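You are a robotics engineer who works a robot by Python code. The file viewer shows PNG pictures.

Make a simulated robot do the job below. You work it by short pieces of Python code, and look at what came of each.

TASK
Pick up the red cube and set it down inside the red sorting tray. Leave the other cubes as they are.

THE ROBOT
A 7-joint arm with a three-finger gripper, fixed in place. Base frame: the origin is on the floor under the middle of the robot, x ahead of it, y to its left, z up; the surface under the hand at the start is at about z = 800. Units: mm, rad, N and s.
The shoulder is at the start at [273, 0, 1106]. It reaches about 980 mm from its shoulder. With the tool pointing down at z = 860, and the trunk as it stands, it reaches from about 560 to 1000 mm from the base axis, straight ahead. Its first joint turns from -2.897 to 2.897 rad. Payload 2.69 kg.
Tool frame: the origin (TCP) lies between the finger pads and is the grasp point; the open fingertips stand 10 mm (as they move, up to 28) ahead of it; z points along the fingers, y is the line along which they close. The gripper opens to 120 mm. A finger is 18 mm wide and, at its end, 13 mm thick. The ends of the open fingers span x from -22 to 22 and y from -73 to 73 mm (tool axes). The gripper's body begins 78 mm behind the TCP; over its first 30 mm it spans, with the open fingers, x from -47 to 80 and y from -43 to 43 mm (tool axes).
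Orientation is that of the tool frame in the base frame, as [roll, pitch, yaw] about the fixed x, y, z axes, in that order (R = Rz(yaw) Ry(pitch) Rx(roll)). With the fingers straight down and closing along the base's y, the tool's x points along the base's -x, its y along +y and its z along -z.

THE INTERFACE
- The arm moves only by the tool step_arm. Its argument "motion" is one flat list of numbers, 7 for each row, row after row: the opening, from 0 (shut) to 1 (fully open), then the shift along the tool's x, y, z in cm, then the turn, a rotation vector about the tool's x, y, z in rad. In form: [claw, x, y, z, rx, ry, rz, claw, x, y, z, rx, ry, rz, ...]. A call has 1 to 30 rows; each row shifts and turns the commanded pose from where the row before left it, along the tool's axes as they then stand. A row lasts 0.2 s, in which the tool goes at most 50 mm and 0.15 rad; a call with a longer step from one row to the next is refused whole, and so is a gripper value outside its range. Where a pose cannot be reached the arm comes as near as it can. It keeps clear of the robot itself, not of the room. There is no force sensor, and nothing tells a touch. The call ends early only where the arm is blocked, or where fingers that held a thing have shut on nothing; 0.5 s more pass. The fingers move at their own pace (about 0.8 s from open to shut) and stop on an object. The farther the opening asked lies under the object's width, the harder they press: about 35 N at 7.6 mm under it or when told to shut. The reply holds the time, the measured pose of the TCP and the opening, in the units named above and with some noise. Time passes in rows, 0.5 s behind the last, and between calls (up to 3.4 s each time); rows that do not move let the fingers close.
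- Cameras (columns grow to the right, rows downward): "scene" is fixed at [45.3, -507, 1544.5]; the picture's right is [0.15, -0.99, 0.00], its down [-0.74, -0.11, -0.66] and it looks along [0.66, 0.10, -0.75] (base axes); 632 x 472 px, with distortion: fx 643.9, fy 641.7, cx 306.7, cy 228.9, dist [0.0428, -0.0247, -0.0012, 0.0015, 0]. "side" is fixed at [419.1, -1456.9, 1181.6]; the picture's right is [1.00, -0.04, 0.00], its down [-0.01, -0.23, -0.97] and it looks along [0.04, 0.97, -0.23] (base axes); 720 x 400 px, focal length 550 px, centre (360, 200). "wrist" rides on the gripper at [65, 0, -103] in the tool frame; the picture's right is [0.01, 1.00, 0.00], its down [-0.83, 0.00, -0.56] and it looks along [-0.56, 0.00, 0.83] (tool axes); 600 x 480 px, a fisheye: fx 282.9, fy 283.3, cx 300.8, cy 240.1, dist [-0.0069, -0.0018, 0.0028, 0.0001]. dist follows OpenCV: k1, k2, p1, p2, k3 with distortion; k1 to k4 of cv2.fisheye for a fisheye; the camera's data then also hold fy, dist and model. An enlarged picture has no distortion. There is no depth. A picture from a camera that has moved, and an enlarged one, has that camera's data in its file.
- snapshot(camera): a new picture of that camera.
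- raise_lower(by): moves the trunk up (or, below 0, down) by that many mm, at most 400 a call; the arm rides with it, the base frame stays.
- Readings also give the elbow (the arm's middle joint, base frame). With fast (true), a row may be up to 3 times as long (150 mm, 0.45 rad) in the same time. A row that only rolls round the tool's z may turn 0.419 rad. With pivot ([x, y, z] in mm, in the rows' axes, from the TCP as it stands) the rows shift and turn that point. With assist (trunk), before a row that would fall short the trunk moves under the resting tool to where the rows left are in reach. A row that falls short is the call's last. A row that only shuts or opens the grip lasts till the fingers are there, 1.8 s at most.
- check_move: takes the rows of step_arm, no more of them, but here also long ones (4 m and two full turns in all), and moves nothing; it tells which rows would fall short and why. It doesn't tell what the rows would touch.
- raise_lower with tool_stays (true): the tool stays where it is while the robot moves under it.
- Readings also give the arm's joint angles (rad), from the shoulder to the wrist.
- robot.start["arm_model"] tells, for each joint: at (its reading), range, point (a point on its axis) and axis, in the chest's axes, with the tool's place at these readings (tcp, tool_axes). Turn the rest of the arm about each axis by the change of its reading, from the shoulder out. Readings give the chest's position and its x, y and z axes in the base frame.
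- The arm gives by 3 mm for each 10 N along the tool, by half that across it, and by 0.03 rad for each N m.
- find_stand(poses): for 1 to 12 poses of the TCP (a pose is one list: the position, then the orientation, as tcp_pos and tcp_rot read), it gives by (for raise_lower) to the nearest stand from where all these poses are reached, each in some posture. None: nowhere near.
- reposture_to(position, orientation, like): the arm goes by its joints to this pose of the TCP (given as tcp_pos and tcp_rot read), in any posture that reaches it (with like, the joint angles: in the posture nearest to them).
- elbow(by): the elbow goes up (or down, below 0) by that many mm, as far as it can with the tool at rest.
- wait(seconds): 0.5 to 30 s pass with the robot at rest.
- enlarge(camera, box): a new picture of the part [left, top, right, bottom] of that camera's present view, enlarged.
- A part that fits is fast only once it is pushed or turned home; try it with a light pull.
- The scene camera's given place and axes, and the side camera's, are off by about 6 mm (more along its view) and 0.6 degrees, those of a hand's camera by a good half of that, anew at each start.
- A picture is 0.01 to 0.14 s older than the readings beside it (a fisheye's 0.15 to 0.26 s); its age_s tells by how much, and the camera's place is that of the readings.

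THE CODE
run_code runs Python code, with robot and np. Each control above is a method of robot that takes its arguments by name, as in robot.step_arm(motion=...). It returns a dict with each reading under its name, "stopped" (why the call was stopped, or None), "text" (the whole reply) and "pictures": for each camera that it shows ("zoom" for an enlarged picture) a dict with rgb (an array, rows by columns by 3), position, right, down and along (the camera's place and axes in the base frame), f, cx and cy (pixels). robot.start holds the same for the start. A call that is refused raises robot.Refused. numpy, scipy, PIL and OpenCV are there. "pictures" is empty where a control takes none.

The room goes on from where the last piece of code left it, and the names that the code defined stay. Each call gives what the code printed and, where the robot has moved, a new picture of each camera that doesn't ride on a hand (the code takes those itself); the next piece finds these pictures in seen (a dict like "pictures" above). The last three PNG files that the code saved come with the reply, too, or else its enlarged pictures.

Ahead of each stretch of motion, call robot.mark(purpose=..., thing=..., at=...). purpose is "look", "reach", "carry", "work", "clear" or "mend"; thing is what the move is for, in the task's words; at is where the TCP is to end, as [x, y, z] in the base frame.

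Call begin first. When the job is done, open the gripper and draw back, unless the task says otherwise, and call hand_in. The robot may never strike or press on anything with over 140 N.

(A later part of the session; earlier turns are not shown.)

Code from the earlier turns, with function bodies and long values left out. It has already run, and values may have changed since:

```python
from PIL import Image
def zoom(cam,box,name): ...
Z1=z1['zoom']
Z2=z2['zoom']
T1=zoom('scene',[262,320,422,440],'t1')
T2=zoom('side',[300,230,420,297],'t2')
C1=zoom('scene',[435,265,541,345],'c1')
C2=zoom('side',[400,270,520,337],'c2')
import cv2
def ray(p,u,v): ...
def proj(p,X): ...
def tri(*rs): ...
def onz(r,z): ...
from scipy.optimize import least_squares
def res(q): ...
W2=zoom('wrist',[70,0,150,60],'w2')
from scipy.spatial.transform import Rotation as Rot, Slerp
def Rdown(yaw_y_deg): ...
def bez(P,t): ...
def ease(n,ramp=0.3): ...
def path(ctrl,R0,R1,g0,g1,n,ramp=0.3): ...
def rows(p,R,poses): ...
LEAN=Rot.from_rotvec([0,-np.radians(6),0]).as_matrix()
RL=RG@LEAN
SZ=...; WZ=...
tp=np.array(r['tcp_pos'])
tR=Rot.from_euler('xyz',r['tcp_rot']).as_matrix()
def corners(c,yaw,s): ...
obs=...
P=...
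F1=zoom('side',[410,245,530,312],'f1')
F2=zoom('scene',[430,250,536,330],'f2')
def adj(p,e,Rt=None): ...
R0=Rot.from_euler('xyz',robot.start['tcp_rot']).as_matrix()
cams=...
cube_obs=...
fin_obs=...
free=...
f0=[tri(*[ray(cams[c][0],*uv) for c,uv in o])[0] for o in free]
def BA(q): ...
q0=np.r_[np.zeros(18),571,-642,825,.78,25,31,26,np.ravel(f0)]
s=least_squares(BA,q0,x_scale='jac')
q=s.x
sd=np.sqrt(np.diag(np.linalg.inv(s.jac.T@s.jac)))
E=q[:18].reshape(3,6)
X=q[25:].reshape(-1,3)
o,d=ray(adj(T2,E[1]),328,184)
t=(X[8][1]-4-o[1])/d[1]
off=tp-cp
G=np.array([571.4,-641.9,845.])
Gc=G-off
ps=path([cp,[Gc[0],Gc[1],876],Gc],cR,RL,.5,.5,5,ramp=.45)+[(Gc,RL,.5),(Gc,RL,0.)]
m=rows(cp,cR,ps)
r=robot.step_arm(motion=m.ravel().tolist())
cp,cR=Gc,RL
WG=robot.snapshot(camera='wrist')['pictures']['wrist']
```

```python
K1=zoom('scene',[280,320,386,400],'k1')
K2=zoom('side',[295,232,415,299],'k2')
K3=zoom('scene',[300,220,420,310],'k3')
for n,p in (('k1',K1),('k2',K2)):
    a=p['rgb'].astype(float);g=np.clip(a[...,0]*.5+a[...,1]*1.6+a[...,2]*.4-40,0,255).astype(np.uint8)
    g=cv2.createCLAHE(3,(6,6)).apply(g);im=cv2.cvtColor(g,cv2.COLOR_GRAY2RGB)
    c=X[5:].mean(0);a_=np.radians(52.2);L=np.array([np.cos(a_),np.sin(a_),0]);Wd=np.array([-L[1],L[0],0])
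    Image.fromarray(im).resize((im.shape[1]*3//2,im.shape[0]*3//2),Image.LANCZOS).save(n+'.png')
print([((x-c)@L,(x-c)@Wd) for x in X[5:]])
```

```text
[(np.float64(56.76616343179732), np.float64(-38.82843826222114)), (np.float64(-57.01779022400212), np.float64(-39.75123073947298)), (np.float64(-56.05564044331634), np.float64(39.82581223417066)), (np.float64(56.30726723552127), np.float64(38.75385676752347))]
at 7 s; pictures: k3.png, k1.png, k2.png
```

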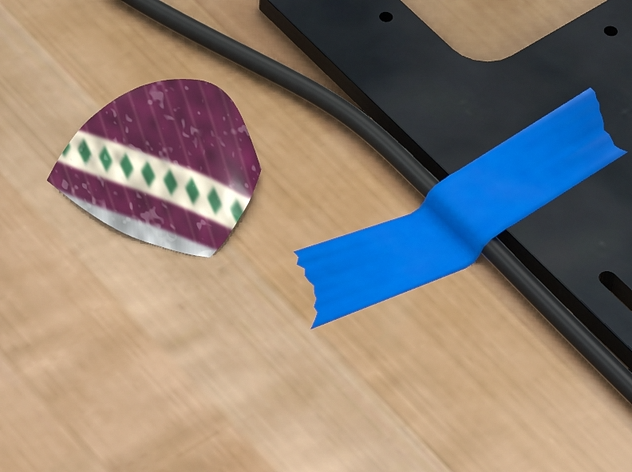

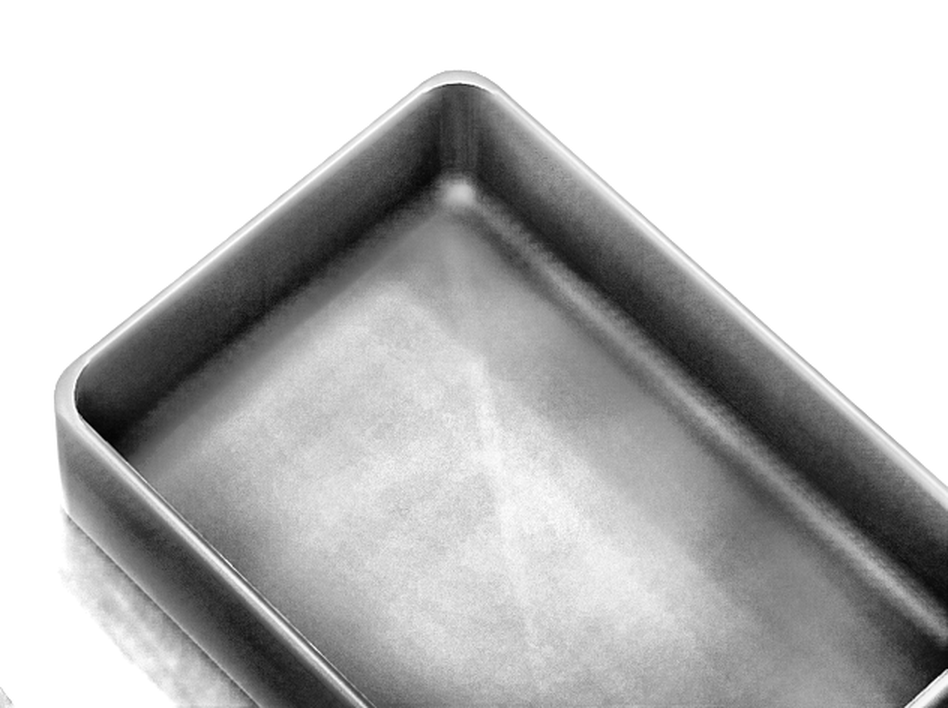

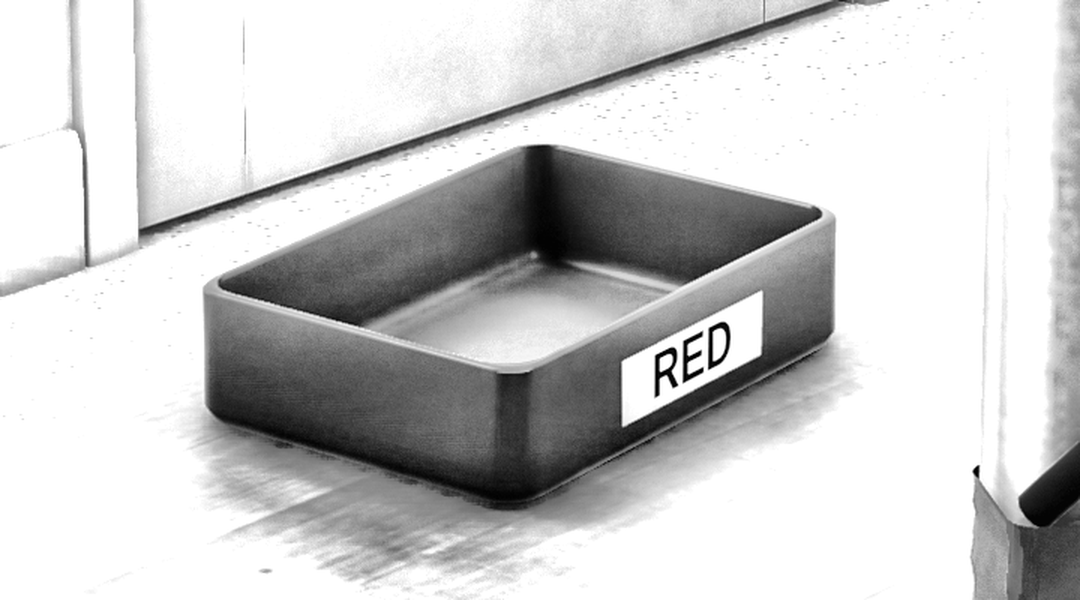

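```python
tz=tri(ray(adj(K3,E[0]),311,329),ray(adj(F1,E[1]),195,177));print('table',tz)
print('fillet',tri(ray(adj(K1,E[0]),458/1.5,195/1.5),(np.array([*(c+L*54.5-Wd*37)[:2],0]),np.array([0,0,1.]))))
RT=Rdown(52)@LEAN
Pc=np.array([439.2,-476.3,Gc[2]-7.0])
ctrl=[Gc,Gc+[0,0,55],Gc+[-25,32,58],Pc+[28,-36,72],Pc+[0,0,78],Pc+[0,0,50],Pc]
ts=np.linspace(0,1,600);pts=np.array([bez(ctrl,t) for t in ts]);sa=np.r_[0,np.cumsum(np.linalg.norm(np.diff(pts,axis=0),axis=1))]
v=np.array([5,13,21,28,32,33,33,31,27,22,17,12,7,4,2.]);es=np.cumsum(v)/v.sum()
sl=Slerp([0,1],Rot.from_matrix([cR,RT]));ps=[]
for e_ in es:
    k=np.clip((e_-.07)/.75,0,1);k=k*k*(3-2*k)
    ps.append((bez(ctrl,np.interp(e_*sa[-1],sa,ts)),sl(k).as_matrix(),0.))
m=rows(cp,cR,ps)
clear=min(p[2]-33-834 for p in pts if abs((p-c)@Wd+41)<26)
for p_,_,_ in ps:print(p_,round((p_-c)@L),round((p_-c)@Wd))
ck=robot.check_move(motion=m.ravel().tolist())['text'];print(ck,'rim clearance',clear)
if 'every row is in reach' in ck and clear>10 and 800<tz[0][2]<806:
    robot.mark(purpose='carry',thing='red cube',at=Pc.tolist())
    r=robot.step_arm(motion=m.ravel().tolist());print(r['text'],r['stopped'])
    cp,cR=Pc,RT
    WP=robot.snapshot(camera='wrist')['pictures']['wrist'];Image.fromarray(WP['rgb']).save('wp.png')
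    P1=zoom('side',[295,225,415,292],'p1')
    P2=zoom('scene',[262,320,422,440],'p2')
```

```text
table (array([ 608.44, -483.97,  803.74]), [np.float64(0.0), np.float64(0.0)])
fillet (array([ 502.91, -457.31,  804.95]), [np.float64(0.6), np.float64(0.6)])
[ 570.91 -642.28  848.7 ] -50 -205
[ 569.44 -640.42  861.44] -50 -202
[ 562.03 -631.03  878.33] -47 -191
[ 546.55 -611.53  890.77] -41 -166
[ 527.17 -587.15  897.99] -34 -136
[ 506.78 -561.53  901.93] -26 -104
[ 486.28 -535.74  903.33] -18 -72
[ 467.05 -511.53  901.49] -11 -42
[ 451.04 -491.32  894.  ] -5 -17
[ 441.97 -479.83  878.18] -1 -3
[ 439.64 -476.87  861.67] 0 1
[ 439.25 -476.37  849.7 ] 0 1
[ 439.2  -476.31  842.7 ] 0 1
[ 439.2 -476.3  838.7] 0 1
[ 439.2 -476.3  836.7] 0 1
every row is in reach rim clearance 25.669948256517273
time_s: 9.8
tcp_pos: [439.0, -476.5, 840.5]
tcp_rot: [3.139, 0.105, 2.479]
opening: 25.3
joint angles: [1.246, 0.738, -0.024, 1.937, 0.211, 0.387, -0.794]
elbow: [367.4, -278.2, 1372.5]
joints allow a turn about the tool's z of: [4.538, -3.316]
trunk travel left (down, up): [-403.0, 183.0]
chest position: [273.0, -1.8, 1103.1]
chest axes: [[1.0, 0.0, -0.0006], [0.0, 1.0, 0.0007], [0.0006, -0.0007, 1.0]] None
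at 10 s; pictures: scene, side, wp.png, p1.png, p2.png
```

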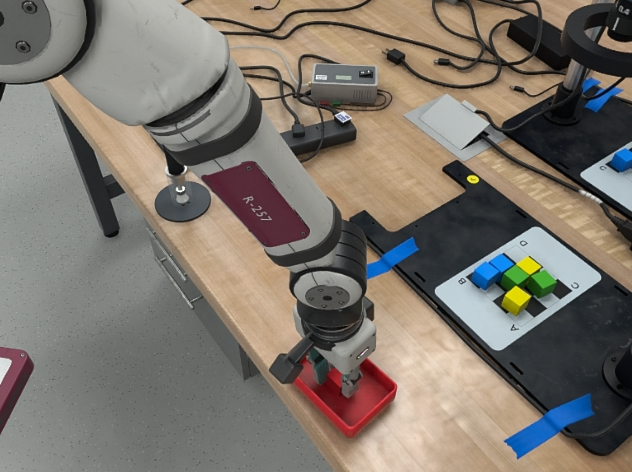

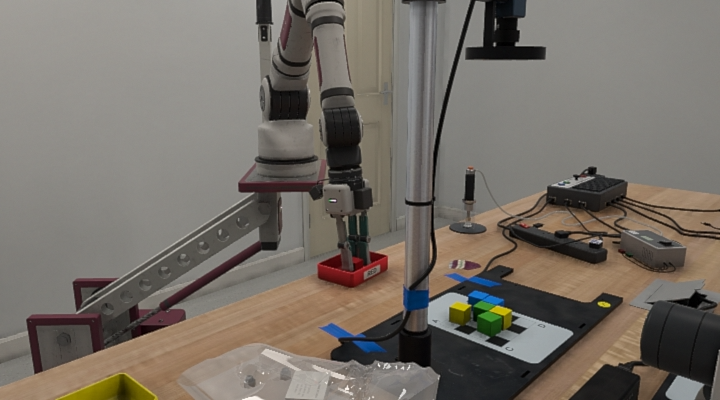

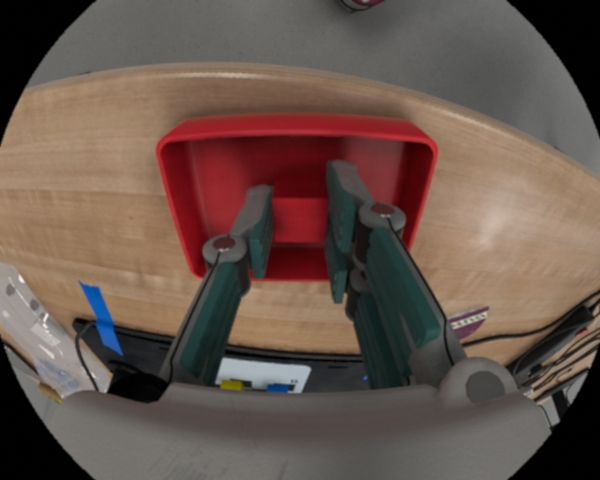

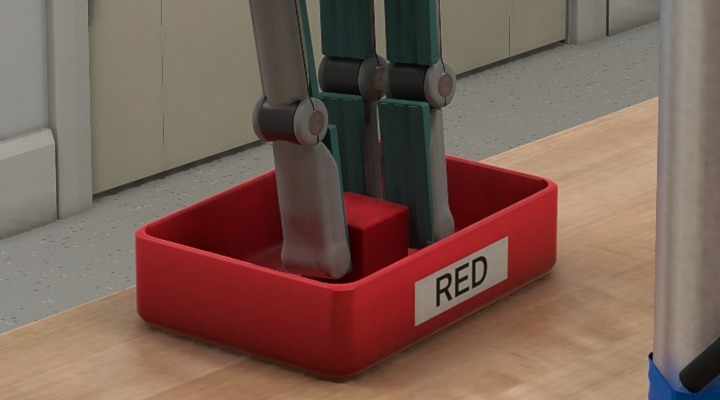

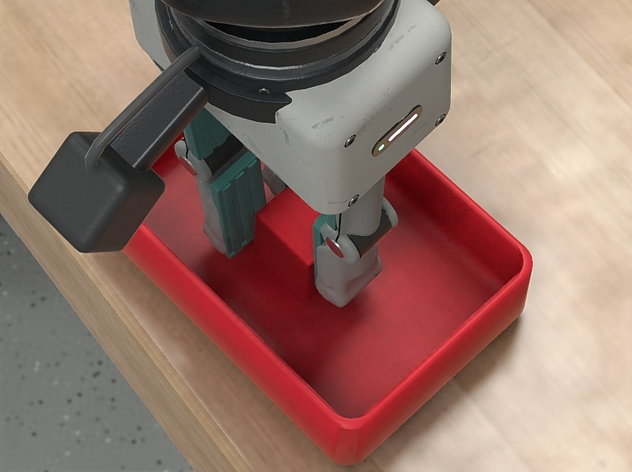

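```python
UP=cp+[0,0,120]
ps=[(cp,cR,.48)]+path([cp,UP],cR,cR,.48,.48,6,ramp=.45)
m=rows(cp,cR,ps)
ck=robot.check_move(motion=m.ravel().tolist())['text'];print(ck)
if 'every row is in reach' in ck:
    robot.mark(purpose='clear',thing='red cube',at=UP.tolist())
    r=robot.step_arm(motion=m.ravel().tolist());print(r['text'],r['stopped'])
    cp=UP
    WE=robot.snapshot(camera='wrist')['pictures']['wrist']
    u,v=proj(WE,[440,-477,820])[0]
    E0=zoom('wrist',[int(u-110),int(v-110),int(u+110),int(v+110)],'e0')
    E1=zoom('side',[295,225,415,292],'e1')
    E2=zoom('scene',[420,220,610,360],'e2')
```

```text
every row is in reach
time_s: 12.2
tcp_pos: [438.3, -474.6, 959.9]
tcp_rot: [3.139, 0.103, 2.479]
opening: 57.4
joint angles: [1.206, 0.506, -0.079, 1.916, 0.169, 0.641, -0.74]
elbow: [352.1, -209.5, 1430.0]
joints allow a turn about the tool's z of: [4.538, -3.316]
trunk travel left (down, up): [-403.0, 183.0]
chest position: [273.1, -1.8, 1103.0]
chest axes: [[1.0, 0.0, -0.0007], [0.0, 1.0, 0.0007], [0.0007, -0.0007, 1.0]] None
at 12 s; pictures: scene, side, e0.png, e1.png, e2.png
```

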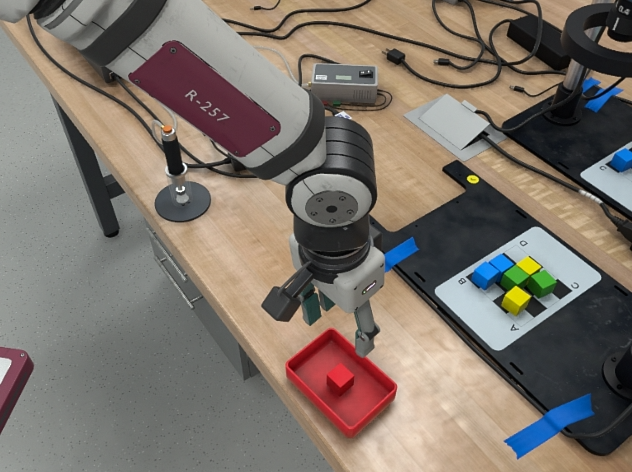

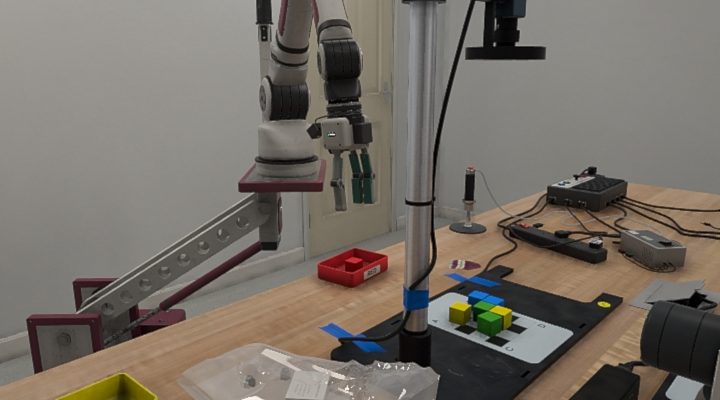

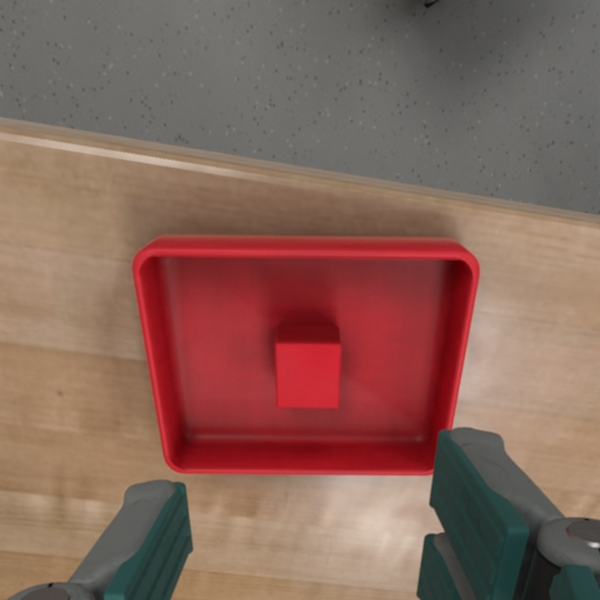

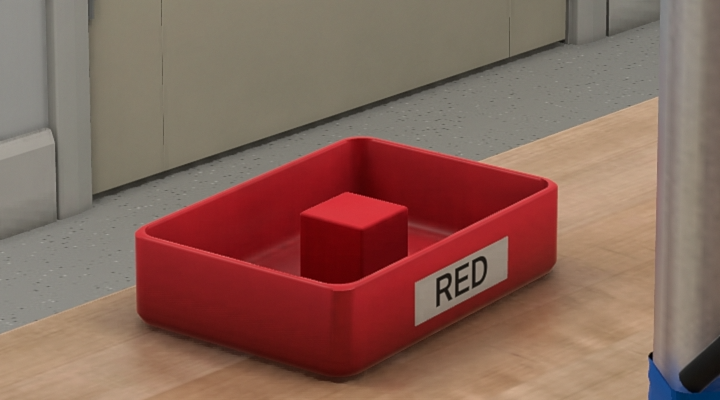

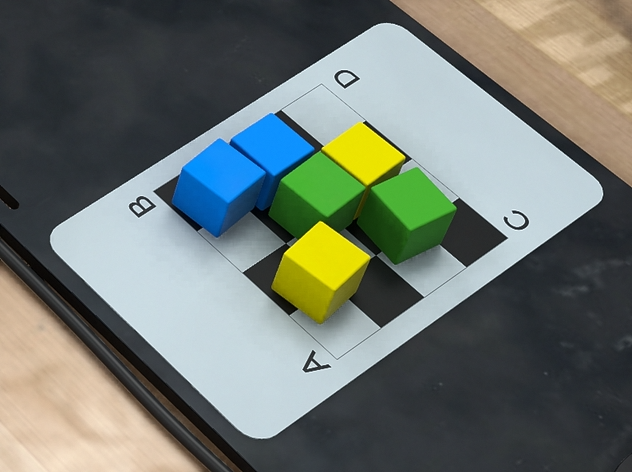

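Request:
hand_in()

```text
Handed in.
```

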